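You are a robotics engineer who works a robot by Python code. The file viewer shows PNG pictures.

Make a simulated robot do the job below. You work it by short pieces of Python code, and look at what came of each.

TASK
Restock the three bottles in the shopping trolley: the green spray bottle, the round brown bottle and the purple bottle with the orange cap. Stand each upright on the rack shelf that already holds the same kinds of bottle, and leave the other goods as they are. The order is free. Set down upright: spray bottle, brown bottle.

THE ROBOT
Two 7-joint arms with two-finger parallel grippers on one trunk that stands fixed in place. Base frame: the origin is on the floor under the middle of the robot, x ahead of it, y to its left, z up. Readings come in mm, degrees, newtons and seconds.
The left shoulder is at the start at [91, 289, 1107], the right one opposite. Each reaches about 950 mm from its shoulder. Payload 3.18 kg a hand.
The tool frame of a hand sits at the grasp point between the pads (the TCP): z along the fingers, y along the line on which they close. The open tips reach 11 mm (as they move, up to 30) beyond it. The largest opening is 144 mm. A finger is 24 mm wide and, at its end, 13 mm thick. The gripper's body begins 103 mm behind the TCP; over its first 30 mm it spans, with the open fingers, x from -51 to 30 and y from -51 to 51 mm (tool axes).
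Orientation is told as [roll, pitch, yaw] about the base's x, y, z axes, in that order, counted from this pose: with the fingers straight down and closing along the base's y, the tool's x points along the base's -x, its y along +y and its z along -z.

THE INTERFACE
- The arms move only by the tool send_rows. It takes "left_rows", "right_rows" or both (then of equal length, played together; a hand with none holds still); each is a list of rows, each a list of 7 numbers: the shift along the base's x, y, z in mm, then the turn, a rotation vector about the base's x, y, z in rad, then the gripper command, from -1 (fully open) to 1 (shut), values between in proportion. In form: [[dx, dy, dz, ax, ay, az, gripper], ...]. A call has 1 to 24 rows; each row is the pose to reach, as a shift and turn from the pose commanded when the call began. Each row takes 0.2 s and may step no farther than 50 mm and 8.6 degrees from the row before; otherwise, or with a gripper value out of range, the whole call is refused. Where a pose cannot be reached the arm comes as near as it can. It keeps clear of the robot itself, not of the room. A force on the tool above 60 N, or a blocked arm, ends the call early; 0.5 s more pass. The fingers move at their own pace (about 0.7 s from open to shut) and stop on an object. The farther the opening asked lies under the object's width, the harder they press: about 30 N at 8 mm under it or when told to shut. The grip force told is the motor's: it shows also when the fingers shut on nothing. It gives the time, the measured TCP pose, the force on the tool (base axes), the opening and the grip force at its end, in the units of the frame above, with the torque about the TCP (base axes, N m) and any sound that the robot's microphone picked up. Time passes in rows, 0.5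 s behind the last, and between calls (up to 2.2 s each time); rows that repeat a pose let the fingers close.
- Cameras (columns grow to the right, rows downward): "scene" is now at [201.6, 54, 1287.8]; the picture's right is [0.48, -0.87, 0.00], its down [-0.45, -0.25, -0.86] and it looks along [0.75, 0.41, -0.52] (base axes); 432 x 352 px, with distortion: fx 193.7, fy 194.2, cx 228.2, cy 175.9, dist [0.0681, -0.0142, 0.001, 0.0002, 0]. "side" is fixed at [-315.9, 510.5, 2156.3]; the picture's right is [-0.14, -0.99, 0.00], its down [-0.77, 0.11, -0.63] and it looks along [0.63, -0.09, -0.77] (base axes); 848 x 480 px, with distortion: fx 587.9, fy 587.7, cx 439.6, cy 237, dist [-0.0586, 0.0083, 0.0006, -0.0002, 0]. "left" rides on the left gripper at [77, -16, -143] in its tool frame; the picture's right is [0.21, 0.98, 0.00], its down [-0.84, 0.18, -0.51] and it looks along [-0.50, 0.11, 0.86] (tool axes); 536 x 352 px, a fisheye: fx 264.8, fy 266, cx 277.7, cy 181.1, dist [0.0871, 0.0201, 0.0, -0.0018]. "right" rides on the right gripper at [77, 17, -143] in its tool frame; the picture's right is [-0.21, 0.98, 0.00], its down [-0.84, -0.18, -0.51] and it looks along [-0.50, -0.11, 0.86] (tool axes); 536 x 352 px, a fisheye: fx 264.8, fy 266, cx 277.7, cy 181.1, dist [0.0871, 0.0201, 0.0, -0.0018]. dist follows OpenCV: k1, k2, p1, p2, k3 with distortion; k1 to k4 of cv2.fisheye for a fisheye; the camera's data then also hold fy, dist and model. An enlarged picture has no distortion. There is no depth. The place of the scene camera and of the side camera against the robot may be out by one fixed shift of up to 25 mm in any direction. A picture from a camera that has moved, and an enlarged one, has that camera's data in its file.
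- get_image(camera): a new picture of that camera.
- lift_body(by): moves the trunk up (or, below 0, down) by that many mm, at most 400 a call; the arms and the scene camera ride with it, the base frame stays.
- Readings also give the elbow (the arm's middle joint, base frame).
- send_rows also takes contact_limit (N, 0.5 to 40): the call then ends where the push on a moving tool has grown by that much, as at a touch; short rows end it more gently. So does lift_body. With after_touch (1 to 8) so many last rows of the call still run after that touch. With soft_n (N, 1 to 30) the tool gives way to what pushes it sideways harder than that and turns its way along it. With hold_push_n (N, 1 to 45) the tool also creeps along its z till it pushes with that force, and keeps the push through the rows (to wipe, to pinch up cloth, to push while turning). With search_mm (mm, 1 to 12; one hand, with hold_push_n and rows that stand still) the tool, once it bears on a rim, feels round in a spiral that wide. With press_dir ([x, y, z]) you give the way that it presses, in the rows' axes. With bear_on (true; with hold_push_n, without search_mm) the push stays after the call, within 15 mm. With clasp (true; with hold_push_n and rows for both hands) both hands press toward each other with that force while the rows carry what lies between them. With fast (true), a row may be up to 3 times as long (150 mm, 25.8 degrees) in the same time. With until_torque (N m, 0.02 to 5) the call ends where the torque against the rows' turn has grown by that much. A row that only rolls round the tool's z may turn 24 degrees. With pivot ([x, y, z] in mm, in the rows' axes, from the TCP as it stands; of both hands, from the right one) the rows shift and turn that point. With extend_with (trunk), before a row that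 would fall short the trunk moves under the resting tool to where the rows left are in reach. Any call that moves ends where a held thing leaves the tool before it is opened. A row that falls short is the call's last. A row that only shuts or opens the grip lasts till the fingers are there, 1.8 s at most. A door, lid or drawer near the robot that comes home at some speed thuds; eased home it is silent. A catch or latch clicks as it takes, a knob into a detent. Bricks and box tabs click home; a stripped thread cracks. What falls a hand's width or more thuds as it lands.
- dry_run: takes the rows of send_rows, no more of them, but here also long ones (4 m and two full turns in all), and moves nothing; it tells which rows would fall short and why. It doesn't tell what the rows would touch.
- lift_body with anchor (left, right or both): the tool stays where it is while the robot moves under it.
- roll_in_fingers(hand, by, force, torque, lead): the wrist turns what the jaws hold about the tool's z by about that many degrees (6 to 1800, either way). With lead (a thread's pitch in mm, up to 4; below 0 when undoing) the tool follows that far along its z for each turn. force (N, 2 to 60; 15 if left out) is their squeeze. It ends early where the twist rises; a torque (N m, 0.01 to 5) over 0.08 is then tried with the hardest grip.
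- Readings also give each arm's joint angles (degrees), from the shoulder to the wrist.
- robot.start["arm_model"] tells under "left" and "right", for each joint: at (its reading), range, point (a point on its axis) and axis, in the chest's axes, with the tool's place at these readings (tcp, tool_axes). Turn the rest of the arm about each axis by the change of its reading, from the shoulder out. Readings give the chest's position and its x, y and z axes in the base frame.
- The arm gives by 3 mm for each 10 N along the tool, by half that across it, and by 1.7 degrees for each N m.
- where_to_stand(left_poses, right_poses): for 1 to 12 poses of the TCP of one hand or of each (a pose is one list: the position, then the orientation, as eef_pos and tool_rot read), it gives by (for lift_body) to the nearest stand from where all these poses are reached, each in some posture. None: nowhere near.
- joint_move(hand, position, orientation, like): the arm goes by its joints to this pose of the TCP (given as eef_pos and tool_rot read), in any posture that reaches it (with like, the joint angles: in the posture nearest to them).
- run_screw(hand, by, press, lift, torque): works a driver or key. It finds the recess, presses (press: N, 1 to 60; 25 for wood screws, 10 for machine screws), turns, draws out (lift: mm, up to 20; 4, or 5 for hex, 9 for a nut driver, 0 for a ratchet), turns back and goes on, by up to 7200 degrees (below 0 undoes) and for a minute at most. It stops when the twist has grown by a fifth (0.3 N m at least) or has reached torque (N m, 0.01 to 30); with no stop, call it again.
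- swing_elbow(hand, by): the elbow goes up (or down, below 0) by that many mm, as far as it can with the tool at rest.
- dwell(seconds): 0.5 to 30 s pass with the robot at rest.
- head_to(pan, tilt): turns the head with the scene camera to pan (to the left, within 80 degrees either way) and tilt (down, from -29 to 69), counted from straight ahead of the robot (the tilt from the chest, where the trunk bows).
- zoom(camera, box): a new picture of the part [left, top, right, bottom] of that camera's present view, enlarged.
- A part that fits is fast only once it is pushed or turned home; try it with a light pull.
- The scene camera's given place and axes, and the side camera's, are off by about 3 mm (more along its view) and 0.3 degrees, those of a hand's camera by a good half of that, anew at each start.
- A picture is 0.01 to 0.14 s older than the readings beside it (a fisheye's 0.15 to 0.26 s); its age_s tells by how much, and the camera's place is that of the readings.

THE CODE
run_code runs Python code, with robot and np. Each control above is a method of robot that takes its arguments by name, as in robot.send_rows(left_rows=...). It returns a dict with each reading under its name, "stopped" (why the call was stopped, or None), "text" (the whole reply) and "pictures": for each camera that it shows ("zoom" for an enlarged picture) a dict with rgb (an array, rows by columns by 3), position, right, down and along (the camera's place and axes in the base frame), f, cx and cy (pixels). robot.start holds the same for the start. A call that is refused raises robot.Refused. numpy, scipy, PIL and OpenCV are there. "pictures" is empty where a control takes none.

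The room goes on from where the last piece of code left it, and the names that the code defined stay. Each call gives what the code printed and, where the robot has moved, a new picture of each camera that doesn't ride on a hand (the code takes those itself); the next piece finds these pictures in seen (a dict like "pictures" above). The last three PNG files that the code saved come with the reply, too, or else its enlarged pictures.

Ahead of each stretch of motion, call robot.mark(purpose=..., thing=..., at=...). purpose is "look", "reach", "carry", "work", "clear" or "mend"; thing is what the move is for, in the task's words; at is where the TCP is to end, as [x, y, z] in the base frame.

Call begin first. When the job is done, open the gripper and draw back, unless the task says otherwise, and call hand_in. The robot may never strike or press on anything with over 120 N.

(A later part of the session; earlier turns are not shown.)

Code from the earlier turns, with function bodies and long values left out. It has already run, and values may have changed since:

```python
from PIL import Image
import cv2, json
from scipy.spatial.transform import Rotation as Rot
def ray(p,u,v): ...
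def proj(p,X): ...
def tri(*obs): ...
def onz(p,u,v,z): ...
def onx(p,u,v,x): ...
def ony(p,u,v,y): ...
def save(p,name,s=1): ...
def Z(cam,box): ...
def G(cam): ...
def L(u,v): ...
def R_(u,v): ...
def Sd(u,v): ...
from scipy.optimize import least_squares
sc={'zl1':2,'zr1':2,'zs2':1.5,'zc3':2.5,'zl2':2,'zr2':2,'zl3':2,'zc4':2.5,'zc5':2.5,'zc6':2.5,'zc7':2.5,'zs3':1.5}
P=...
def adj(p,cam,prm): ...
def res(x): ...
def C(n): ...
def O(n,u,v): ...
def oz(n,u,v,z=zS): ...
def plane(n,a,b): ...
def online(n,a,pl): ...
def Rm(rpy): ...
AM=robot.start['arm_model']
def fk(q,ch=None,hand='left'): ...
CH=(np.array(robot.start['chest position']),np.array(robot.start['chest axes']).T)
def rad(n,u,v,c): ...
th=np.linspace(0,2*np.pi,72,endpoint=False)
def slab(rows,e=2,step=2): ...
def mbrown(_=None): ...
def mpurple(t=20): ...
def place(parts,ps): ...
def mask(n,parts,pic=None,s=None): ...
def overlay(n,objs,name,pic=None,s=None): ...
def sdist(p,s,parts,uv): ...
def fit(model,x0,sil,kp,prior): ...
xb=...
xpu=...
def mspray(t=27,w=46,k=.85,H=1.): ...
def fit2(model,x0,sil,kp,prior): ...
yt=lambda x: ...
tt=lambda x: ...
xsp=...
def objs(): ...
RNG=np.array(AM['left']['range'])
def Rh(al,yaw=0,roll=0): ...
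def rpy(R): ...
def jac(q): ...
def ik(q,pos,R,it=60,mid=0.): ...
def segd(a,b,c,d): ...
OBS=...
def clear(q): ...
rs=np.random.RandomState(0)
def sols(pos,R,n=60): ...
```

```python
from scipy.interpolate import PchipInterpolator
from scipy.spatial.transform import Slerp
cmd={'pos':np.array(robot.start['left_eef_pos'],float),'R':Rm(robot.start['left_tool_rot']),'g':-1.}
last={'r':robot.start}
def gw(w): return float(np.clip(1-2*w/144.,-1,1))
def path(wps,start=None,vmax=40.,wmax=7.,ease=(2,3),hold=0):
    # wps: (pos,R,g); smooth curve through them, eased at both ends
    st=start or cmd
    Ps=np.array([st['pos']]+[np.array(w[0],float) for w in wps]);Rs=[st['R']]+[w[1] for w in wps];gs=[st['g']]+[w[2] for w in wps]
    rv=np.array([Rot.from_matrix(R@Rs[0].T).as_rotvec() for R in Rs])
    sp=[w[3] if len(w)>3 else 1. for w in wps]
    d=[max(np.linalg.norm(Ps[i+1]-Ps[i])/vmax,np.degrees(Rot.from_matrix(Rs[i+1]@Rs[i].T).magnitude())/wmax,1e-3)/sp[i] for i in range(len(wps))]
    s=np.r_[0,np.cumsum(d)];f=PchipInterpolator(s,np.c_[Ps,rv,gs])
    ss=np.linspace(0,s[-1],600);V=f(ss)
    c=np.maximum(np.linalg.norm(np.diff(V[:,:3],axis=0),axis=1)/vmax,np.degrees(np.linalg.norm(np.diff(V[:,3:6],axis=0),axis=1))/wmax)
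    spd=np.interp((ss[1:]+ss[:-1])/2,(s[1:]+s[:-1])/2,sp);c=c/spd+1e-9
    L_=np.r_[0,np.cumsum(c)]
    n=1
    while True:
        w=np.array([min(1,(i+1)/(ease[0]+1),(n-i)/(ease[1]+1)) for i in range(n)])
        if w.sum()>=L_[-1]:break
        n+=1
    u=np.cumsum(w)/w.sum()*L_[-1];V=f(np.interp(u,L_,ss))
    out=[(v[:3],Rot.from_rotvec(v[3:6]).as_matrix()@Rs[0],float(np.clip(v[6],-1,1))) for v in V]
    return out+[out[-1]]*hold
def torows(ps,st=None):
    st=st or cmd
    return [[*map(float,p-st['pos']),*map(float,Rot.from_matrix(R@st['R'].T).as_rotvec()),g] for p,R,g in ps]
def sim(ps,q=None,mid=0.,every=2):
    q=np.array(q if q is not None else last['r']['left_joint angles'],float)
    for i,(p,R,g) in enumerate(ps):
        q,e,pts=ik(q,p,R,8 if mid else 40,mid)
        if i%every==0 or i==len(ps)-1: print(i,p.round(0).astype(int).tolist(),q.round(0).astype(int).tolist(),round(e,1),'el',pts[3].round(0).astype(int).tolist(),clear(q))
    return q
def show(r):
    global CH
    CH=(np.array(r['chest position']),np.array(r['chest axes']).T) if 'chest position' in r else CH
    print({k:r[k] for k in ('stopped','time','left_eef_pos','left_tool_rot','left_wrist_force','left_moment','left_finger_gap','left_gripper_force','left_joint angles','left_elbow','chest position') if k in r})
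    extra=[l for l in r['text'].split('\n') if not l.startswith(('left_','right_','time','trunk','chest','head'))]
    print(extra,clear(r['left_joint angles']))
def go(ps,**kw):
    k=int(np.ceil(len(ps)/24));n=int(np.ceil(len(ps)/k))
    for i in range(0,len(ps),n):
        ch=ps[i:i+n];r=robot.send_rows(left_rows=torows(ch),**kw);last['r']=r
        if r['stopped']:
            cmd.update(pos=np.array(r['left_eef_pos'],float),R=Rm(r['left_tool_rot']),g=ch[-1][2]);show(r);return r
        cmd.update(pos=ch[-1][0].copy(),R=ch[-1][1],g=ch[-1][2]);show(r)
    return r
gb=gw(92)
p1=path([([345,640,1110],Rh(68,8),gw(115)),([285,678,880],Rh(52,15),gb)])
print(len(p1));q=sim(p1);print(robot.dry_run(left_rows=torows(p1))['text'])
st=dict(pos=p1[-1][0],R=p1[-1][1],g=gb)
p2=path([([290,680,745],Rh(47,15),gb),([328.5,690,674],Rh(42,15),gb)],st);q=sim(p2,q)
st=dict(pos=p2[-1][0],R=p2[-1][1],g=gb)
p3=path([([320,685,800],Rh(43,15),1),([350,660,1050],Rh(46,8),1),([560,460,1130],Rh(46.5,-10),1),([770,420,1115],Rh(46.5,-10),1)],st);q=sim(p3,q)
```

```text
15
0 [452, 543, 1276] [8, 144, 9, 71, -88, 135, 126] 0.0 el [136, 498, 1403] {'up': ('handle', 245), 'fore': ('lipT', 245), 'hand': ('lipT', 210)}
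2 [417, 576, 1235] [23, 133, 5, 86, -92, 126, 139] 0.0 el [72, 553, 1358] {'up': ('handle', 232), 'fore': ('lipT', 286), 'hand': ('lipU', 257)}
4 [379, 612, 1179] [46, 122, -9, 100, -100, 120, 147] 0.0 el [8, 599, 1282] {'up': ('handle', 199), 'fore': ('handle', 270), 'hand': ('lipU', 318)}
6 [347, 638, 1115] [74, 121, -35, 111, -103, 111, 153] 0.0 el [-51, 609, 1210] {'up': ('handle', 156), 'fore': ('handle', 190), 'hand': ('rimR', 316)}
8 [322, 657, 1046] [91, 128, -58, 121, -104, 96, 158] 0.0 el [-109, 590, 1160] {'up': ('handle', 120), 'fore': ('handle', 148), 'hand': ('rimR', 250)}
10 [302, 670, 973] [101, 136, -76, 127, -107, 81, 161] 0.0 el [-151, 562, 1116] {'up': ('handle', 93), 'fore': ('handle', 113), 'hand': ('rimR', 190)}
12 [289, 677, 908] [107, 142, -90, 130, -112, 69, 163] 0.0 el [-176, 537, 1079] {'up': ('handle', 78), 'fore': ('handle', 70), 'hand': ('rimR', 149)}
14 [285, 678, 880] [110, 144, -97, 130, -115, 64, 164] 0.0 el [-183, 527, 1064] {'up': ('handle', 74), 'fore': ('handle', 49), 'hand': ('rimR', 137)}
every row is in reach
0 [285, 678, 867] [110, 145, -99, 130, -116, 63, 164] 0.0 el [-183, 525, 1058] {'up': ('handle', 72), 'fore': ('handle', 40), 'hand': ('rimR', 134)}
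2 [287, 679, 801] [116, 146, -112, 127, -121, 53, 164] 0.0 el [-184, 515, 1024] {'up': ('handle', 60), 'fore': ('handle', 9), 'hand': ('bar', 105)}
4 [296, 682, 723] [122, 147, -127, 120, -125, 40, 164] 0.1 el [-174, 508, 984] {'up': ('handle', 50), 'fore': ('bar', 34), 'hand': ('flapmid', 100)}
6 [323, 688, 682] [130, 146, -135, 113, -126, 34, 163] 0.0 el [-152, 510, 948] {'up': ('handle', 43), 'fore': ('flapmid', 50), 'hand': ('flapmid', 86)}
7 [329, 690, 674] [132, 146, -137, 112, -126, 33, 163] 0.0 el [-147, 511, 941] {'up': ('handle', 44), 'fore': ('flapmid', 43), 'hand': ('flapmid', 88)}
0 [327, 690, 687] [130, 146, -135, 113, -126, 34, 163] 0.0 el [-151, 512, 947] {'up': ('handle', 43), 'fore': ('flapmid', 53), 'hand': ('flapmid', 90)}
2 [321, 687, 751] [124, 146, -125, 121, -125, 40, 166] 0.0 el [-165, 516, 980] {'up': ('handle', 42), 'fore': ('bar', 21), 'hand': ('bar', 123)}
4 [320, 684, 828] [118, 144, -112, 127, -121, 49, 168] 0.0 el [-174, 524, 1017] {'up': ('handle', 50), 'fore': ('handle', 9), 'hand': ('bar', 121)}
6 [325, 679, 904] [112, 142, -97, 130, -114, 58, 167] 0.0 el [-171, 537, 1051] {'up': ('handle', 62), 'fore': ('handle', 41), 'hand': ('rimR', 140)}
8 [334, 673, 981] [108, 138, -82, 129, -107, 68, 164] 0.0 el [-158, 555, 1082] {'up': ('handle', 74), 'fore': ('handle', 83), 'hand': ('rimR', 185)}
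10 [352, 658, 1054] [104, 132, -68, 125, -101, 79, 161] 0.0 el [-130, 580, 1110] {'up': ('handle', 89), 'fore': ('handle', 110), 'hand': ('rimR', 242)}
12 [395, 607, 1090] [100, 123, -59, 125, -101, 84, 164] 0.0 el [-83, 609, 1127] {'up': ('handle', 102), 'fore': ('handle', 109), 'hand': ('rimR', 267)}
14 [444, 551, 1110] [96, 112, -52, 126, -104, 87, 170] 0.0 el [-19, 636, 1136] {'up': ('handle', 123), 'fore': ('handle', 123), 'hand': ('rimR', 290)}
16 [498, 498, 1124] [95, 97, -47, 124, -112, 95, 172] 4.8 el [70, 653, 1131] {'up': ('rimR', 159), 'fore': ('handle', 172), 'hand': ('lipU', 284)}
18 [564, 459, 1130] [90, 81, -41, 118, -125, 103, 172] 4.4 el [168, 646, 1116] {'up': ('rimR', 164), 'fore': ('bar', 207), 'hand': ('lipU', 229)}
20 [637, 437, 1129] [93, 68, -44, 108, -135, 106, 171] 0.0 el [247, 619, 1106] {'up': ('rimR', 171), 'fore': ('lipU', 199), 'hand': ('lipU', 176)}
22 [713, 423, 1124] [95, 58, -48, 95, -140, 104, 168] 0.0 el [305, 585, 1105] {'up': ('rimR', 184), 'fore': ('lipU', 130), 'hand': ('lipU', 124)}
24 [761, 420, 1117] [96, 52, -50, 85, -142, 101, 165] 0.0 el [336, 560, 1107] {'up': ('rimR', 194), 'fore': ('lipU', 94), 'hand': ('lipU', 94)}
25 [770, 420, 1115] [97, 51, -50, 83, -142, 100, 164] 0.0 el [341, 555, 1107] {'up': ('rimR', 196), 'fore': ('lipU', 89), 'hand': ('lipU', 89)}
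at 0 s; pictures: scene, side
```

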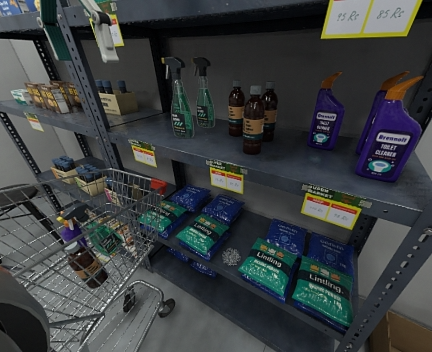

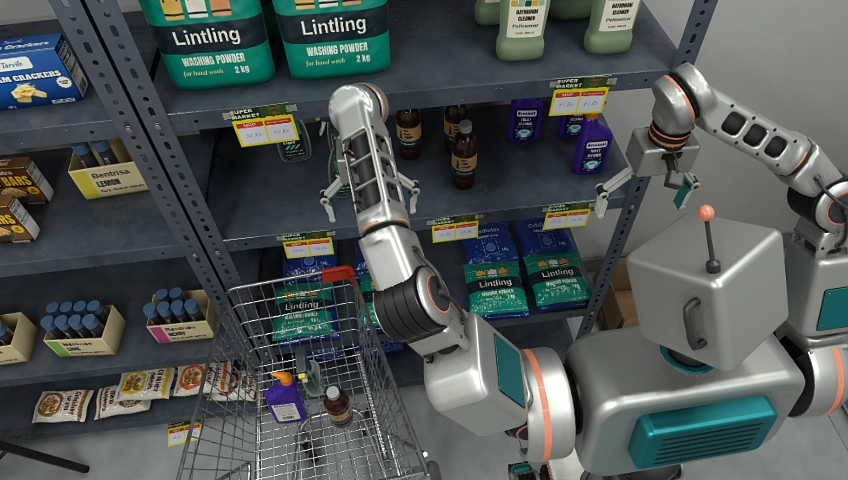

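```python
def ikpost(q0,pos,R,qlike,it=300,w=np.ones(7)):
    q=np.array(q0,float)
    for _ in range(it):
        t,T,J,pts=jac(q);e=np.r_[pos-t,200*Rot.from_matrix(R@T.T).as_rotvec()]
        Jp=J.T@np.linalg.inv(J@J.T+1*np.eye(6));dq=np.degrees(Jp@e)+(np.eye(7)-Jp@J)@(.1*w*(np.array(qlike)-q))
        m=abs(dq).max();dq*=min(1,5/(m+1e-9));q=np.clip(q+dq,RNG[:,0],RNG[:,1])
    return ik(q,pos,R)
gp=np.array([328.5,690,674]);gR=Rh(42,15)
stg=dict(pos=gp,R=gR,g=1)
pl_=path([([320,685,800],Rh(43,15),1),([370,670,1030],Rh(46,8),1),([560,480,1130],Rh(46.5,-5),1),([770,420,1115],Rh(46.5,-5),1)],stg)
for q0 in ([0,104,-70,112,104,50,-25],[-40,108,-35,112,103,60,-22],[20,105,-88,112,-125,-46,-158],[-40,108,-35,112,-115,-60,-150]):
    q,e,pts=ik(q0,gp,gR);print('START',q.round(0),e,pts[3].round(0))
    sim(pl_,q,every=3)
```

```text
START [ -0. 106. -72. 112. 103.  53. -24.] 4.23360374156582e-06 [ 115.  646. 1178.]
0 [327, 690, 687] [0, 109, -73, 113, 103, 53, -23] 0.0 el [118, 643, 1191] {'up': ('rimR', 193), 'fore': ('flapmid', 90), 'hand': ('flapmid', 90)}
3 [320, 685, 791] [1, 127, -76, 125, 98, 53, -12] 0.0 el [132, 598, 1297] {'up': ('handle', 227), 'fore': ('bar', 114), 'hand': ('bar', 114)}
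6 [331, 680, 907] [5, 147, -77, 129, 83, 47, 12] 2.0 el [130, 513, 1393] {'up': ('handle', 243), 'fore': ('bar', 174), 'hand': ('rimR', 142)}
9 [364, 672, 1019] [34, 147, -67, 125, 18, 23, 90] 60.3 el [-9, 511, 1379] {'up': ('handle', 230), 'fore': ('rimR', 261), 'hand': ('rimR', 177)}
12 [429, 608, 1087] [44, 147, -47, 123, -39, 32, 147] 5.3 el [-50, 506, 1365] {'up': ('handle', 223), 'fore': ('handle', 329), 'hand': ('rimR', 267)}
15 [503, 524, 1121] [33, 147, -28, 122, -40, 32, 160] 0.1 el [7, 499, 1394] {'up': ('handle', 235), 'fore': ('lipU', 335), 'hand': ('lipU', 282)}
18 [601, 462, 1130] [14, 147, -10, 113, -42, 28, 172] 3.7 el [107, 491, 1411] {'up': ('handle', 244), 'fore': ('lipU', 237), 'hand': ('lipU', 205)}
21 [713, 429, 1124] [-6, 147, 3, 96, -39, 29, 172] 22.8 el [213, 486, 1389] {'up': ('handle', 245), 'fore': ('lipU', 143), 'hand': ('lipU', 138)}
24 [770, 420, 1115] [-17, 147, 10, 85, -42, 32, 172] 31.3 el [263, 482, 1364] {'up': ('handle', 245), 'fore': ('lipU', 105), 'hand': ('lipU', 105)}
START [-38. 114. -48. 112. 102.  69. -19.] 2.085313549407382e-06 [ 202.  630. 1175.]
0 [327, 690, 687] [-37, 117, -50, 113, 101, 71, -19] 0.0 el [210, 625, 1186] {'up': ('rimR', 204), 'fore': ('flapmid', 90), 'hand': ('flapmid', 90)}
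3 [320, 685, 791] [-30, 134, -66, 125, 94, 79, -10] 0.0 el [254, 570, 1273] {'up': ('rimR', 240), 'fore': ('bar', 114), 'hand': ('bar', 114)}
6 [331, 680, 907] [-10, 147, -77, 129, 82, 63, 10] 24.7 el [201, 513, 1374] {'up': ('handle', 245), 'fore': ('bar', 158), 'hand': ('rimR', 131)}
9 [364, 672, 1019] [34, 147, -67, 125, 19, 23, 89] 61.3 el [-7, 511, 1380] {'up': ('handle', 231), 'fore': ('rimR', 260), 'hand': ('rimR', 177)}
12 [429, 608, 1087] [44, 147, -47, 123, -39, 32, 147] 5.4 el [-50, 506, 1365] {'up': ('handle', 223), 'fore': ('handle', 329), 'hand': ('rimR', 267)}
15 [503, 524, 1121] [33, 147, -28, 122, -40, 32, 160] 0.1 el [7, 499, 1394] {'up': ('handle', 235), 'fore': ('lipU', 335), 'hand': ('lipU', 282)}
18 [601, 462, 1130] [14, 147, -10, 113, -42, 28, 172] 3.7 el [107, 491, 1411] {'up': ('handle', 244), 'fore': ('lipU', 237), 'hand': ('lipU', 205)}
21 [713, 429, 1124] [-6, 147, 3, 96, -39, 29, 172] 22.8 el [213, 486, 1389] {'up': ('handle', 245), 'fore': ('lipU', 143), 'hand': ('lipU', 138)}
24 [770, 420, 1115] [-17, 147, 10, 85, -42, 32, 172] 31.3 el [263, 482, 1364] {'up': ('handle', 245), 'fore': ('lipU', 105), 'hand': ('lipU', 105)}
START [ -11.  108.  -64.  112.  -47.  -56. -172.] 2.883641716444384 [ 136.  644. 1179.]
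0 [327, 690, 687] [-11, 110, -65, 113, -47, -57, -171] 0.0 el [140, 640, 1193] {'up': ('rimR', 197), 'fore': ('flapmid', 90), 'hand': ('flapmid', 90)}
3 [320, 685, 791] [-7, 128, -73, 125, -51, -60, -159] 0.0 el [164, 593, 1296] {'up': ('handle', 232), 'fore': ('bar', 114), 'hand': ('bar', 114)}
6 [331, 680, 907] [1, 147, -77, 129, -70, -52, -141] 8.3 el [151, 513, 1389] {'up': ('handle', 244), 'fore': ('bar', 170), 'hand': ('rimR', 138)}
9 [364, 672, 1019] [34, 147, -67, 125, -150, -23, -79] 60.9 el [-8, 511, 1380] {'up': ('handle', 231), 'fore': ('rimR', 260), 'hand': ('rimR', 177)}
12 [429, 608, 1087] [33, 147, -50, 124, -164, -29, -50] 76.8 el [3, 507, 1387] {'up': ('handle', 233), 'fore': ('rimR', 310), 'hand': ('rimR', 224)}
15 [503, 524, 1121] [25, 147, -32, 122, -164, -28, -38] 75.3 el [45, 501, 1401] {'up': ('handle', 239), 'fore': ('lipU', 334), 'hand': ('edge', 260)}
18 [601, 462, 1130] [11, 147, -17, 113, -164, -25, -29] 71.6 el [124, 495, 1407] {'up': ('handle', 244), 'fore': ('lipU', 251), 'hand': ('edge', 203)}
21 [713, 429, 1124] [-7, 147, -8, 97, -164, -25, -21] 93.9 el [215, 490, 1385] {'up': ('handle', 245), 'fore': ('lipU', 178), 'hand': ('edge', 148)}
24 [770, 420, 1115] [-16, 147, -4, 87, -164, -26, -18] 117.0 el [258, 489, 1363] {'up': ('handle', 245), 'fore': ('lipU', 156), 'hand': ('edge', 132)}
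START [ -19.  109.  -59.  112.  -45.  -60. -170.] 2.0775077221231386e-05 [ 152.  642. 1179.]
0 [327, 690, 687] [-18, 111, -61, 113, -45, -61, -168] 0.0 el [157, 638, 1192] {'up': ('rimR', 199), 'fore': ('flapmid', 90), 'hand': ('flapmid', 90)}
3 [320, 685, 791] [-13, 129, -71, 125, -49, -64, -156] 0.0 el [187, 588, 1293] {'up': ('handle', 236), 'fore': ('bar', 114), 'hand': ('bar', 114)}
6 [331, 680, 907] [-2, 147, -77, 129, -68, -55, -140] 13.2 el [166, 513, 1386] {'up': ('handle', 245), 'fore': ('bar', 167), 'hand': ('rimR', 136)}
9 [364, 672, 1019] [34, 147, -67, 125, -149, -23, -79] 61.2 el [-7, 511, 1380] {'up': ('handle', 231), 'fore': ('rimR', 260), 'hand': ('rimR', 177)}
12 [429, 608, 1087] [33, 147, -50, 124, -164, -29, -50] 76.8 el [3, 507, 1387] {'up': ('handle', 233), 'fore': ('rimR', 310), 'hand': ('rimR', 224)}
15 [503, 524, 1121] [25, 147, -32, 122, -164, -28, -38] 75.3 el [45, 501, 1401] {'up': ('handle', 239), 'fore': ('lipU', 334), 'hand': ('edge', 260)}
18 [601, 462, 1130] [11, 147, -17, 113, -164, -25, -29] 71.6 el [124, 495, 1407] {'up': ('handle', 244), 'fore': ('lipU', 251), 'hand': ('edge', 203)}
21 [713, 429, 1124] [-7, 147, -8, 97, -164, -25, -21] 93.9 el [215, 490, 1385] {'up': ('handle', 245), 'fore': ('lipU', 178), 'hand': ('edge', 148)}
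24 [770, 420, 1115] [-16, 147, -4, 87, -164, -26, -18] 117.0 el [258, 489, 1363] {'up': ('handle', 245), 'fore': ('lipU', 156), 'hand': ('edge', 132)}
at 0 s; pictures: none, as the robot has not moved
```

```python
m=AM['left'];AX=[np.array(a)/np.linalg.norm(a) for a in m['axis']];PT=[np.array(p) for p in m['point']];AT=np.array(m['at'])
S_=PT[1];W_=PT[5];T0=np.array(m['tool_axes']).T;u_,_,v_=np.linalg.svd(T0);T0=u_@v_;wl=T0.T@(W_-np.array(m['tcp']))
def rot(a,t): return Rot.from_rotvec(a*t).as_matrix()
def sub1(a,p,q):
    p=p-a*(a@p);q=q-a*(a@q);return np.arctan2(a@np.cross(p,q),p@q)
def dec3(a1,a2,a3,R):
    p=a3;q=R@a3;c=a1@a2;al=(c*(a2@p)-a1@q)/(c*c-1);be=(c*(a1@q)-a2@p)/(c*c-1);cr=np.cross(a1,a2);g2=(1-al*al-be*be-2*al*be*c)/(cr@cr)
    if g2<0: return []
    out=[]
    for sg in(1,-1):
        z=al*a1+be*a2+sg*np.sqrt(g2)*cr;t2=sub1(a2,p,z);t1=sub1(a1,z,q)
        R3=(rot(a1,t1)@rot(a2,t2)).T@R;out.append([t1,t2,Rot.from_matrix(R3).as_rotvec()@a3])
    return out
q4s=np.linspace(2,144,300);d4=np.array([np.linalg.norm(PT[3]+rot(AX[3],np.radians(x-AT[3]))@(W_-PT[3])-S_) for x in q4s]);i4=d4.argmax();print(d4.max(),q4s[i4],d4[-1])
def allsol(pos,R,step=6,ch=None):
    cp,ca=ch or CH;u,_,v=np.linalg.svd(ca);ca=u@v
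    Rc=ca.T@R;W=ca.T@(pos+R@wl-cp);D=np.linalg.norm(W-S_)
    if D>d4.max() or D<d4[-1]: return np.zeros((0,7))
    q4=np.interp(D,d4[i4:][::-1],q4s[i4:][::-1]);R4=rot(AX[3],np.radians(q4-AT[3]));w=PT[3]+R4@(W_-PT[3])-S_;n=(W-S_)/D
    R0=Rot.align_vectors([n],[w/np.linalg.norm(w)])[0].as_matrix();out=[]
    for ph in np.radians(np.arange(0,360,step)):
        Rs=rot(n,ph)@R0;ws=dec3(*AX[4:7],(Rs@R4).T@Rc@T0.T)
        for a in dec3(*AX[:3],Rs):
            for b in ws:
                q=(AT+np.degrees(np.r_[a,0,b])+180)%360-180;q[3]=q4
                if (q>=RNG[:,0]).all() and (q<=RNG[:,1]).all(): out.append(q)
    return np.array(out).reshape(-1,7)
for nm,pos,R in [('brown',gp,gR),('lift',[335,685,800],Rh(43,15)),('lift2',[450,660,950],Rh(45,8)),('mid',[520,520,1090],Rh(46,0)),('shelf',[770,420,1115],Rh(46.5,0))]:
    print(nm)
    Q=allsol(np.array(pos,float),R,12)
    for q in Q:
        c=clear(q)
        if q[5]>0 and min(v[1] for v in c.values())>70: print(q.round(0).astype(int).tolist(),fk(q)[2][3].round(0),min(v[1] for v in c.values()))
```

```text
702.8089951577655 10.073578595317725 277.1061277854925
brown
[44, 106, -105, 112, 107, 39, -30] [  45.  647. 1163.] 77
[9, 106, -79, 112, 104, 50, -25] [ 100.  647. 1176.] 88
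[159, 71, 122, 112, 102, 60, -22] [ 157.  641. 1179.] 88
[-21, 109, -58, 112, 102, 60, -22] [ 157.  641. 1179.] 88
[139, 65, 134, 112, 102, 71, -19] [ 211.  627. 1173.] 88
[-41, 115, -46, 112, 102, 71, -19] [ 211.  627. 1173.] 88
[125, 58, 138, 112, 102, 82, -17] [ 262.  607. 1158.] 88
[-55, 122, -42, 112, 102, 82, -17] [ 262.  607. 1158.] 88
[115, 50, 140, 112, 102, 92, -14] [ 307.  582. 1134.] 88
[-65, 130, -40, 112, 102, 92, -14] [ 307.  582. 1134.] 88
[106, 43, 139, 112, 103, 103, -12] [ 344.  552. 1102.] 80
[57, 7, 115, 112, 130, 140, 23] [337. 362. 847.] 75
[48, 4, 108, 112, 141, 137, 36] [298. 341. 811.] 88
[39, 1, 101, 112, 154, 131, 50] [252. 326. 781.] 88
lift
[56, 126, -98, 125, 132, 15, -43] [ -45.  601. 1239.] 107
[38, 125, -90, 125, 113, 25, -24] [   7.  604. 1271.] 119
[21, 126, -82, 125, 105, 37, -16] [  65.  602. 1294.] 123
[4, 128, -75, 125, 100, 49, -12] [ 125.  594. 1304.] 123
[168, 49, 111, 125, 98, 61, -9] [ 185.  582. 1303.] 123
[-12, 131, -69, 125, 98, 61, -9] [ 185.  582. 1303.] 123
[155, 45, 114, 125, 96, 73, -8] [ 243.  566. 1290.] 123
[-25, 135, -66, 125, 96, 73, -8] [ 243.  566. 1290.] 123
[142, 40, 117, 125, 94, 85, -7] [ 296.  546. 1265.] 123
[-38, 140, -63, 125, 94, 85, -7] [ 296.  546. 1265.] 123
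[130, 36, 118, 125, 92, 97, -6] [ 342.  524. 1230.] 123
[-50, 144, -62, 125, 92, 97, -6] [ 342.  524. 1230.] 123
[120, 31, 117, 125, 91, 110, -5] [ 378.  500. 1186.] 120
[109, 26, 116, 125, 89, 123, -5] [ 404.  475. 1136.] 112
[99, 22, 114, 125, 88, 136, -6] [ 417.  451. 1081.] 98
[89, 18, 111, 125, 85, 149, -7] [ 418.  429. 1023.] 78
[88, 131, -111, 125, -135, 17, -149] [-124.  581. 1148.] 73
lift2
[43, 131, -60, 122, -82, 14, -171] [ -11.  582. 1299.] 162
[31, 136, -57, 122, -22, 4, 139] [  25.  560. 1343.] 162
[20, 142, -56, 122, 72, 12, 46] [  69.  535. 1376.] 162
[170, 22, 119, 122, 83, 50, 30] [ 225.  451. 1406.] 162
[160, 17, 116, 122, 83, 63, 28] [ 278.  424. 1390.] 162
[151, 13, 112, 122, 82, 76, 26] [ 326.  400. 1363.] 162
[141, 10, 108, 122, 81, 89, 24] [ 369.  379. 1326.] 162
[131, 7, 103, 122, 80, 102, 22] [ 405.  363. 1279.] 162
[121, 5, 97, 122, 78, 116, 20] [ 431.  353. 1225.] 162
[111, 4, 92, 122, 75, 131, 17] [ 447.  348. 1166.] 162
[101, 5, 86, 122, 70, 148, 11] [ 451.  349. 1106.] 162
[58, 126, -65, 122, -95, 27, -170] [ -39.  600. 1248.] 162
mid
[165, -14, 119, 125, 67, 71, 55] [ 265.  230. 1423.] 245
[155, -18, 110, 125, 67, 84, 50] [ 309.  206. 1388.] 245
[145, -20, 100, 125, 66, 98, 45] [ 350.  191. 1345.] 245
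[134, -21, 90, 125, 64, 114, 39] [ 387.  186. 1295.] 245
[123, -20, 80, 125, 59, 130, 32] [ 416.  191. 1242.] 245
[112, -18, 70, 125, 50, 151, 21] [ 438.  207. 1186.] 245
[34, 70, 24, 125, -150, 127, 160] [ 162.  634. 1012.] 98
[16, 79, 35, 125, -136, 111, 172] [ 121.  649. 1055.] 122
[54, 111, -23, 125, -104, 68, -169] [  33.  633. 1213.] 179
[44, 120, -21, 125, -94, 55, -167] [  20.  609. 1268.] 196
[38, 130, -22, 125, -83, 42, -167] [  17.  576. 1320.] 214
shelf
[154, -12, 142, 86, 59, 49, 106] [ 329.  232. 1378.] 91
[148, -18, 132, 86, 66, 59, 101] [ 347.  200. 1352.] 91
[142, -22, 120, 86, 72, 69, 97] [ 366.  176. 1320.] 91
[100, -21, 57, 86, 91, 120, 90] [ 440.  181. 1119.] 91
[94, -16, 46, 86, 95, 129, 91] [ 446.  207. 1083.] 91
[89, -11, 36, 86, 100, 137, 92] [ 449.  240. 1053.] 91
[85, -4, 26, 86, 106, 144, 96] [ 448.  278. 1030.] 91
[82, 4, 17, 86, 115, 147, 102] [ 443.  320. 1014.] 91
[80, 11, 8, 86, 128, 147, 111] [ 434.  363. 1007.] 91
[80, 19, -1, 86, 143, 143, 123] [ 422.  407. 1009.] 91
[80, 27, -10, 86, 159, 136, 136] [ 408.  448. 1019.] 91
[94, 47, -47, 86, -156, 108, 171] [ 355.  541. 1096.] 91
[130, 54, -102, 86, -119, 77, -168] [ 304.  565. 1216.] 90
[-50, 126, 78, 86, -119, 77, -168] [ 303.  565. 1216.] 91
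[142, 51, -121, 86, -107, 67, -164] [ 290.  555. 1258.] 90
[-38, 129, 59, 86, -107, 67, -164] [ 290.  555. 1258.] 91
[151, 46, -137, 86, -95, 57, -161] [ 280.  536. 1297.] 90
[-29, 134, 43, 86, -95, 57, -161] [ 280.  536. 1297.] 91
[-22, 140, 30, 86, -82, 47, -162] [ 274.  510. 1333.] 91
at 0 s; pictures: none, as the robot has not moved
```

```python
def fkq(Q):
    # vectorised: elbow, wrist in base frame
    cp,ca=CH;n=len(Q);R=np.tile(np.eye(3),(n,1,1));t=np.zeros((n,3));pts=[]
    for i in range(6):
        pts.append(R@PT[i]+t);Ri=Rot.from_rotvec(AX[i]*np.radians(Q[:,i]-AT[i])[:,None]).as_matrix()
        t=t+np.einsum('nij,nj->ni',R,PT[i]-Ri@PT[i]);R=R@Ri
    return [cp+p@ca.T for p in pts]
def clr(Q):
    p=fkq(Q);s=np.linspace(0,1,9)[None,:,None];A=np.concatenate([p[1][:,None]+(p[3]-p[1])[:,None]*s,p[3][:,None]+(p[5]-p[3])[:,None]*s*.8],1);best=np.full(len(Q),1e9)
    for c,d in OBS.values():
        c=np.array(c,float);d=np.array(d,float);t=np.clip((A-c)@(d-c)/((d-c)@(d-c)),0,1)[...,None];best=np.minimum(best,np.linalg.norm(A-c-t*(d-c),axis=2).min(1))
    return best,p[3]
def dp(ps,q0=None,step=4,top=1,every=3):
    Qs=[];cs=[]
    for p,R,g in ps:
        Q=allsol(p,R,step)
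        if not len(Q): print('no sol',p);return
        c,el=clr(Q);mg=np.minimum(Q-RNG[:,0],RNG[:,1]-Q)
        cost=np.maximum(0,120-c)**2*.1+(np.maximum(0,12-mg)**2).sum(1)*.5+1e4*((el[:,2]<1000)&(el[:,0]<450)&(p[2]<900))
        Qs.append(Q);cs.append(cost)
    acc=cs[0]+(0 if q0 is None else ((Qs[0]-q0)**2).sum(1));bk=[]
    for i in range(1,len(Qs)):
        M=acc[:,None]+((Qs[i-1][:,None]-Qs[i][None])**2).sum(2);b=M.argmin(0);bk.append(b);acc=M.min(0)+cs[i]
    j=acc.argmin();print('cost',acc[j].round(0));seq=[j]
    for b in bk[::-1]: seq.append(b[seq[-1]])
    seq=seq[::-1];out=np.array([Qs[i][j] for i,j in enumerate(seq)]);c,el=clr(out)
    for i in range(len(out)):
        if i%every==0 or i==len(out)-1: print(i,ps[i][0].round(0).astype(int).tolist(),out[i].round(0).astype(int).tolist(),el[i].round(0).astype(int).tolist(),int(c[i]))
    return out
def mk(g0,R0,wps): st=dict(pos=np.array(g0,float),R=R0,g=1);return [(st['pos'],R0,1)]+path(wps,st)
cb=lambda y:mk(gp,gR,[([325,685,790],Rh(43,15),1),([440,660,980],Rh(45,8+y/2),1),([540,510,1110],Rh(46,y),1),([770,420,1115],Rh(46.5,y),1)])
cpu=lambda y:mk([356,831,675],Rh(35,-1),[([320,835,730],Rh(34,-1),1),([340,800,980],Rh(32,-1),1),([470,520,1100],Rh(31,y),1),([570,150,1115],Rh(31,y),1),([770,95,1115],Rh(31,y),1)])
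csp=lambda y:mk([425,760,687],Rh(16,2),[([425,760,790],Rh(20,2),1),([480,750,1000],Rh(26,y),1),([570,745,1115],Rh(28.5,y),1),([770,745,1120],Rh(28.5,y),1)])
import time;t0=time.time()
print('brown');Qb=dp(cb(0),step=6);print(time.time()-t0)
print('purple');Qp=dp(cpu(0),step=6)
print('spray');Qs_=dp(csp(5),step=6)
```

```text
brown
cost 2190.0
0 [328, 690, 674] [139, 65, 134, 112, -39, -71, -160] [211, 627, 1173] 119
3 [325, 687, 750] [145, 51, 121, 121, -39, -78, -149] [252, 590, 1237] 122
6 [348, 680, 860] [147, 31, 110, 128, -44, -84, -130] [304, 502, 1313] 182
9 [417, 667, 951] [153, 15, 109, 125, -56, -77, -114] [313, 413, 1369] 245
12 [472, 621, 1037] [160, 2, 111, 122, -69, -72, -99] [287, 332, 1412] 245
15 [516, 537, 1101] [166, -12, 117, 123, -76, -71, -85] [260, 242, 1427] 245
18 [606, 470, 1113] [162, -19, 126, 115, -75, -66, -71] [278, 191, 1405] 245
21 [714, 432, 1115] [154, -20, 131, 98, -79, -60, -57] [320, 188, 1373] 170
24 [770, 420, 1115] [148, -18, 132, 86, -83, -59, -48] [347, 200, 1352] 125
4.251442909240723
purple
no sol [ 493.8920914   425.3584857  1105.99121848]
spray
cost 4311.0
0 [425, 760, 687] [-44, 85, -14, 77, 61, 64, -3] [76, 651, 1060] 80
3 [425, 760, 764] [-36, 111, -46, 90, 77, 85, -9] [184, 637, 1163] 157
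6 [437, 757, 878] [-12, 126, -64, 102, 78, 76, 1] [181, 599, 1278] 191
9 [475, 751, 987] [8, 137, -64, 106, 75, 51, 23] [121, 556, 1354] 238
12 [530, 746, 1088] [9, 145, -54, 100, 62, 41, 52] [121, 517, 1391] 243
15 [635, 745, 1118] [-4, 144, -40, 85, 55, 36, 71] [188, 517, 1375] 245
18 [741, 745, 1120] [-21, 142, -24, 64, 43, 35, 90] [265, 524, 1326] 217
20 [770, 745, 1120] [-27, 141, -19, 56, 37, 36, 97] [287, 524, 1305] 196
at 0 s; pictures: none, as the robot has not moved
```

```python
cpu=lambda y:mk([356,831,675],Rh(35,-1),[([320,835,730],Rh(34,-1),1),([400,780,990],Rh(32,-5),1),([580,520,1105],Rh(31,-20),1),([610,200,1115],Rh(31,y-10),1),([770,100,1115],Rh(31,y),1)])
Qp=dp(cpu(-10),step=6)
def dry(ps):
    k=int(np.ceil(len(ps)/24));sub=ps[::-1][::k][::-1]
    t=robot.dry_run(left_rows=torows(sub))['text'];print(t)
    if 'every row' not in t: print([(i+1,p[0].round(0).astype(int).tolist()) for i,p in enumerate(sub)])
dry(p1+p2+cb(0))
dry(p1+p2+cpu(0))
dry(p1+p2+csp(5))
```

```text
cost 19438.0
0 [356, 831, 675] [-24, 95, -49, 66, 53, 63, 18] [112, 653, 1101] 106
3 [320, 835, 742] [-23, 106, -66, 75, 60, 79, 9] [141, 647, 1158] 101
6 [343, 821, 858] [-10, 121, -78, 86, 57, 82, 13] [155, 616, 1255] 144
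9 [385, 792, 965] [-1, 135, -77, 94, 52, 77, 24] [146, 568, 1336] 234
12 [452, 729, 1038] [11, 142, -66, 99, 43, 62, 41] [106, 534, 1377] 240
15 [522, 642, 1079] [17, 143, -50, 104, 35, 47, 58] [83, 527, 1383] 239
18 [575, 539, 1103] [14, 147, -36, 111, 42, 38, 63] [103, 502, 1403] 244
21 [590, 421, 1110] [32, 107, -8, 124, 106, -40, 28] [83, 637, 1216] 194
24 [597, 302, 1114] [74, 66, -31, 132, 94, -90, 64] [247, 615, 1057] 140
27 [616, 186, 1115] [88, 47, -48, 130, 87, -104, 84] [353, 540, 1068] 172
30 [714, 120, 1115] [96, 32, -61, 110, 76, -102, 86] [414, 458, 1092] 228
33 [770, 100, 1115] [99, 25, -64, 97, 70, -97, 84] [433, 418, 1104] 194
left hand would fall short: row 20, 21, 22, 23, 24 (row 20: joint 1, 7 at its end (1 is at the shoulder); short by 48.0 mm and 1.0 degrees; another posture of the arm reaches the last pose; with extend_with the robot looks for a place from which the rows are in reach)
[(1, [438, 557, 1260]), (2, [398, 595, 1208]), (3, [362, 627, 1148]), (4, [334, 648, 1081]), (5, [311, 664, 1010]), (6, [294, 675, 936]), (7, [286, 678, 889]), (8, [285, 678, 867]), (9, [287, 679, 801]), (10, [296, 682, 723]), (11, [323, 688, 682]), (12, [328, 690, 674]), (13, [326, 689, 712]), (14, [325, 685, 789]), (15, [348, 680, 860]), (16, [393, 672, 922]), (17, [440, 660, 980]), (18, [472, 621, 1037]), (19, [499, 566, 1083]), (20, [541, 510, 1110]), (21, [606, 470, 1113]), (22, [677, 442, 1114]), (23, [742, 425, 1115]), (24, [770, 420, 1115])]
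left hand would fall short: row 15, 16, 17, 18, 19 (row 15: joint 7 at its end (1 is at the shoulder); short by 47.0 mm and 0.0 degrees; another posture of the arm reaches the last pose; with extend_with the robot looks for a place from which the rows are in reach)
[(1, [417, 576, 1235]), (2, [362, 627, 1148]), (3, [322, 657, 1046]), (4, [294, 675, 936]), (5, [285, 678, 880]), (6, [287, 679, 801]), (7, [311, 685, 697]), (8, [356, 831, 675]), (9, [320, 835, 742]), (10, [343, 821, 858]), (11, [385, 792, 965]), (12, [452, 729, 1038]), (13, [522, 642, 1079]), (14, [575, 539, 1103]), (15, [590, 421, 1110]), (16, [597, 302, 1114]), (17, [616, 186, 1115]), (18, [714, 120, 1115]), (19, [770, 100, 1115])]
every row is in reach
at 0 s; pictures: scene, side
```

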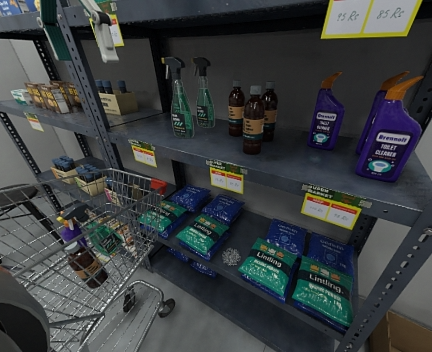

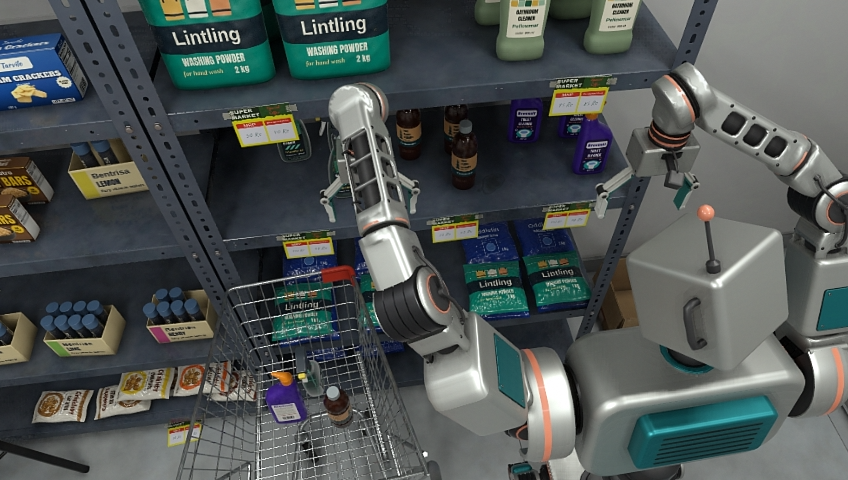

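```python
def ik2(q,pos,R,mid=0.,lim=0.,it=30,sc_=300.,lam=15.,rest=None,zone=25.):
    q=np.array(q,float)
    for k in range(it):
        t,T,pts,axs=fk(q);J=np.array([np.r_[np.cross(a,t-p),a*sc_] for p,a in zip(pts,axs)]).T
        e=np.r_[pos-t,sc_*Rot.from_matrix(R@T.T).as_rotvec()]
        if np.linalg.norm(e)<.2 and k>0:break
        z=mid*((RNG.mean(1) if rest is None else rest)-q)+lim*(np.maximum(0,zone-(q-RNG[:,0]))-np.maximum(0,zone-(RNG[:,1]-q)))
        free=np.ones(7,bool)
        for _ in range(3):
            Jf=J*free;Jp=Jf.T@np.linalg.inv(Jf@Jf.T+lam**2*np.eye(6));dq=np.degrees(Jp@e)
            if k<3: dq+=(np.diag(free*1.)-np.linalg.pinv(Jf)@Jf)@z
            bad=((q>=RNG[:,1]-1e-6)&(dq>0))|((q<=RNG[:,0]+1e-6)&(dq<0))
            if not (bad&free).any():break
            free&=~bad
        dq*=min(1,8/(abs(dq).max()+1e-9));q=np.clip(q+dq,RNG[:,0],RNG[:,1])
    t,T,pts,axs=fk(q);return q,np.linalg.norm(pos-t)+np.degrees(Rot.from_matrix(R@T.T).magnitude()),pts
def sim2(ps,q=None,every=3,**kw):
    q=np.array(q if q is not None else last['r']['left_joint angles'],float);out=[]
    for i,(p,R,g) in enumerate(ps):
        q,e,pts=ik2(q,p,R,**kw);out.append(q)
        if every and (i%every==0 or i==len(ps)-1): print(i,p.round(0).astype(int).tolist(),q.round(0).astype(int).tolist(),round(e,1),'el',pts[3].round(0).astype(int).tolist(),int(clr(q[None])[0][0]))
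    return np.array(out)
for kw in (dict(),dict(lim=.1),dict(mid=.02)):
    print(kw);sim2(p1+p2+cb(0),every=5,**kw)
# sharper probes of the real solver: where does a plain roll of the hand meet joint 7's end, after a given route?
def probe(ps,step=4.,n=12,off=0):
    p,R,g=ps[-1];k=int(np.ceil(len(ps)/(24-n)));sub=ps[::-1][::k][::-1]
    ex=[(p,R@rot(np.array([0,0,1.]),np.radians(off+step*(i+1))),g) for i in range(n)]
    return len(sub),robot.dry_run(left_rows=torows(sub+ex))['text']
for s in (10,-10): print(probe(p1,s))
```

```text
{}
0 [452, 543, 1276] [9, 144, 9, 71, -88, 135, 126] 0.0 el [136, 499, 1403] 245
5 [362, 627, 1148] [60, 120, -21, 106, -103, 116, 150] 0.0 el [-21, 609, 1243] 178
10 [302, 670, 973] [101, 136, -76, 127, -106, 81, 161] 0.1 el [-152, 562, 1117] 94
15 [285, 678, 867] [110, 144, -99, 130, -116, 62, 164] 0.0 el [-183, 525, 1059] 41
20 [311, 685, 697] [127, 146, -132, 116, -126, 36, 164] 0.0 el [-162, 510, 963] 46
25 [326, 689, 712] [128, 145, -131, 117, -126, 37, 165] 0.0 el [-156, 514, 960] 42
30 [369, 676, 892] [116, 135, -102, 128, -120, 58, 172] 0.0 el [-136, 567, 1039] 27
35 [472, 621, 1037] [119, 112, -83, 122, -119, 83, 172] 0.1 el [-10, 639, 1080] 78
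40 [572, 488, 1112] [65, 74, -13, 119, -145, 117, 172] 0.0 el [196, 636, 1067] 139
45 [742, 425, 1115] [88, 48, -37, 92, -163, 117, 166] 0.0 el [348, 546, 1072] 173
47 [770, 420, 1115] [90, 44, -38, 86, -164, 114, 165] 0.2 el [365, 528, 1077] 155
{'lim': 0.1}
0 [452, 543, 1276] [8, 144, 9, 71, -89, 136, 126] 0.0 el [137, 501, 1401] 245
5 [362, 627, 1148] [62, 118, -21, 106, -107, 120, 149] 0.0 el [-15, 616, 1230] 173
10 [302, 670, 973] [105, 136, -77, 127, -109, 85, 160] 0.1 el [-148, 565, 1099] 82
15 [285, 678, 867] [116, 145, -100, 130, -119, 69, 161] 0.0 el [-180, 521, 1029] 22
20 [311, 685, 697] [127, 147, -132, 116, -126, 36, 163] 0.0 el [-162, 508, 961] 47
25 [326, 689, 712] [129, 147, -131, 117, -126, 38, 163] 0.0 el [-156, 509, 952] 46
30 [369, 676, 892] [121, 136, -103, 128, -122, 63, 169] 0.0 el [-133, 564, 1019] 13
35 [472, 621, 1037] [123, 111, -86, 122, -120, 86, 171] 0.0 el [-6, 639, 1071] 74
40 [572, 488, 1112] [65, 74, -13, 119, -145, 117, 172] 0.0 el [196, 636, 1067] 139
45 [742, 425, 1115] [88, 48, -37, 92, -163, 116, 166] 0.0 el [348, 546, 1072] 173
47 [770, 420, 1115] [90, 45, -39, 86, -163, 113, 166] 0.0 el [364, 530, 1079] 154
{'mid': 0.02}
0 [452, 543, 1276] [9, 145, 7, 71, -86, 133, 125] 0.1 el [135, 493, 1407] 245
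5 [362, 627, 1148] [52, 132, -25, 106, -85, 100, 152] 0.0 el [-39, 567, 1304] 200
10 [302, 670, 973] [76, 142, -71, 127, -87, 56, 164] 0.1 el [-148, 536, 1229] 160
15 [285, 678, 867] [92, 142, -97, 130, -106, 44, 172] 0.0 el [-176, 535, 1145] 92
20 [311, 685, 697] [122, 143, -133, 116, -126, 30, 170] 0.1 el [-160, 526, 988] 38
25 [326, 689, 712] [128, 145, -131, 117, -126, 36, 165] 0.0 el [-156, 515, 961] 42
30 [369, 676, 892] [116, 135, -102, 128, -120, 58, 172] 0.0 el [-136, 567, 1041] 29
35 [472, 621, 1037] [119, 112, -83, 122, -119, 83, 172] 0.1 el [-10, 639, 1080] 78
40 [572, 488, 1112] [65, 74, -13, 119, -145, 117, 172] 0.0 el [196, 636, 1067] 139
45 [742, 425, 1115] [90, 49, -40, 92, -160, 114, 169] 0.0 el [343, 552, 1080] 174
47 [770, 420, 1115] [92, 46, -43, 86, -160, 111, 169] 0.0 el [359, 536, 1088] 154
(8, 'every row is in reach')
(8, 'every row is in reach')
at 0 s; pictures: scene, side
```

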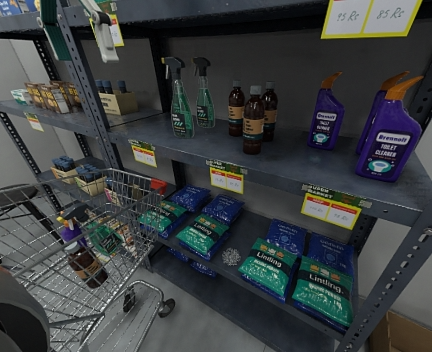

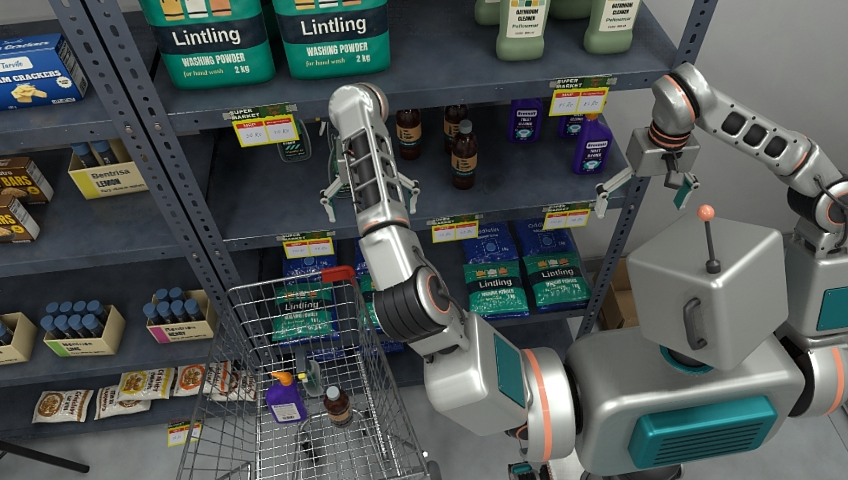

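```python
q_s=np.array(robot.start['left_joint angles'])
def lin(q0,q1,n=11,pr=True):
    t0=fk(q0)[0];t1=fk(q1)[0];dev=[];rows=[]
    for s in np.linspace(0,1,n):
        q=q0+(q1-q0)*s;t,T,pts,_=fk(q);u=np.clip((t-t0)@(t1-t0)/((t1-t0)@(t1-t0)),0,1);dev.append(np.linalg.norm(t-t0-u*(t1-t0)))
        if pr: print(round(s,1),t.round(0),'z',T[:,2].round(2),'x',T[:,0].round(2),'W',pts[5].round(0),'el',pts[3].round(0),round(dev[-1]))
    return max(dev)
pa=np.array([290,680,860.]);Ra=Rh(50,15)
for q in allsol(pa,Ra,8):
    c,el=clr(q[None])
    if c[0]>100 and el[0,2]>1150 and q[1]>90: print(q.round(0).astype(int).tolist(),el[0].round(0),int(c[0]),round(lin(q_s,q,pr=False)))
print()
for wps in ([([470,700,1130],Rh(85,-10),gb),([420,760,960],Rh(68,-15),gb),([290,680,860],Rh(50,15),gb)],
            [([450,680,1100],Rh(90,0),gb),([370,700,930],Rh(78,0),gb),([290,680,860],Rh(50,15),gb)],
            [([470,700,1130],Rh(70,-30),gb),([420,760,980],Rh(50,-30),gb),([290,680,860],Rh(50,15),gb)]):
    ps=path(wps);print(len(ps));sim2(ps,every=3)
```

```text
[60, 140, -92, 129, 93, -9, 10] [-104.  549. 1274.] 144 132
[51, 139, -90, 129, 118, -1, -17] [ -74.  550. 1303.] 152 144
[51, 139, -90, 129, -62, 1, 163] [ -74.  550. 1303.] 152 158
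[42, 139, -88, 129, -90, -8, -162] [ -40.  549. 1328.] 159 206
[42, 139, -88, 129, 86, 8, 14] [ -40.  549. 1328.] 159 99
[33, 140, -86, 129, -84, -17, -160] [  -2.  548. 1347.] 166 198
[33, 140, -86, 129, 87, 17, 11] [  -2.  548. 1347.] 166 100
[24, 140, -84, 129, -80, -25, -157] [  37.  545. 1362.] 172 194
[24, 140, -84, 129, 87, 25, 10] [  37.  545. 1362.] 172 110
[15, 141, -83, 129, -76, -34, -154] [  78.  541. 1371.] 178 192
[15, 141, -83, 129, 86, 34, 9] [  78.  541. 1371.] 178 125
[6, 142, -81, 129, -72, -43, -150] [ 120.  537. 1374.] 183 191
[6, 142, -81, 129, 86, 43, 8] [ 120.  537. 1374.] 183 140
[-3, 143, -80, 129, -68, -51, -146] [ 162.  531. 1371.] 187 193
[-3, 143, -80, 129, 85, 51, 7] [ 162.  531. 1371.] 187 155
[-11, 145, -79, 129, -64, -60, -141] [ 202.  525. 1363.] 191 196
[-11, 145, -79, 129, 84, 60, 6] [ 202.  525. 1363.] 191 168
[-19, 146, -78, 129, -59, -69, -137] [ 241.  518. 1349.] 194 199
[-19, 146, -78, 129, 83, 69, 5] [ 241.  518. 1349.] 194 180
[79, 141, -96, 129, 93, -27, 13] [-152.  544. 1205.] 119 172
[70, 140, -94, 129, 93, -18, 12] [-130.  547. 1241.] 136 150

19
0 [461, 547, 1277] [6, 146, 8, 67, -88, 137, 121] 0.0 el [152, 491, 1405] 245
3 [469, 629, 1216] [4, 136, 5, 67, -91, 128, 116] 0.0 el [154, 538, 1367] 242
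6 [470, 702, 1127] [7, 124, 3, 69, -94, 116, 116] 0.0 el [138, 591, 1307] 230
9 [448, 747, 1024] [35, 107, -18, 78, -102, 105, 117] 0.1 el [80, 640, 1207] 191
12 [394, 753, 925] [69, 117, -68, 94, -80, 69, 122] 0.0 el [-19, 627, 1191] 155
15 [323, 708, 874] [76, 133, -89, 119, -82, 37, 153] 0.0 el [-115, 575, 1204] 145
18 [290, 680, 860] [96, 142, -99, 129, -108, 44, 172] 0.1 el [-178, 535, 1127] 77
18
0 [459, 546, 1275] [6, 145, 8, 68, -88, 136, 122] 0.0 el [150, 493, 1404] 245
3 [457, 623, 1203] [7, 135, 4, 71, -92, 127, 125] 0.0 el [142, 543, 1364] 241
6 [450, 680, 1100] [10, 123, 0, 78, -96, 117, 130] 0.0 el [127, 594, 1305] 228
9 [409, 696, 991] [41, 112, -29, 95, -103, 104, 142] 0.0 el [55, 633, 1224] 190
12 [343, 698, 898] [70, 124, -72, 113, -93, 67, 153] 0.0 el [-58, 607, 1208] 154
15 [300, 685, 864] [83, 138, -93, 127, -100, 40, 171] 0.0 el [-145, 557, 1182] 121
17 [290, 680, 860] [96, 142, -99, 129, -108, 44, 172] 0.1 el [-178, 535, 1127] 77
20
0 [461, 546, 1278] [6, 145, 8, 68, -88, 136, 121] 0.0 el [149, 494, 1404] 245
3 [468, 623, 1220] [10, 132, 8, 70, -90, 125, 108] 0.1 el [129, 557, 1352] 238
6 [470, 700, 1129] [20, 114, 2, 71, -93, 114, 98] 0.0 el [100, 622, 1257] 211
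9 [442, 750, 1025] [65, 107, -49, 75, -80, 95, 93] 0.0 el [35, 644, 1173] 164
12 [382, 752, 926] [78, 118, -80, 88, -61, 69, 95] 0.0 el [-40, 624, 1170] 140
15 [328, 718, 879] [76, 132, -90, 112, -61, 39, 126] 0.0 el [-108, 581, 1199] 143
18 [294, 684, 861] [57, 139, -91, 128, -66, 7, 161] 0.0 el [-91, 552, 1284] 149
19 [290, 680, 860] [52, 139, -90, 129, -65, 1, 166] 0.1 el [-75, 549, 1302] 152
at 0 s; pictures: none, as the robot has not moved
```

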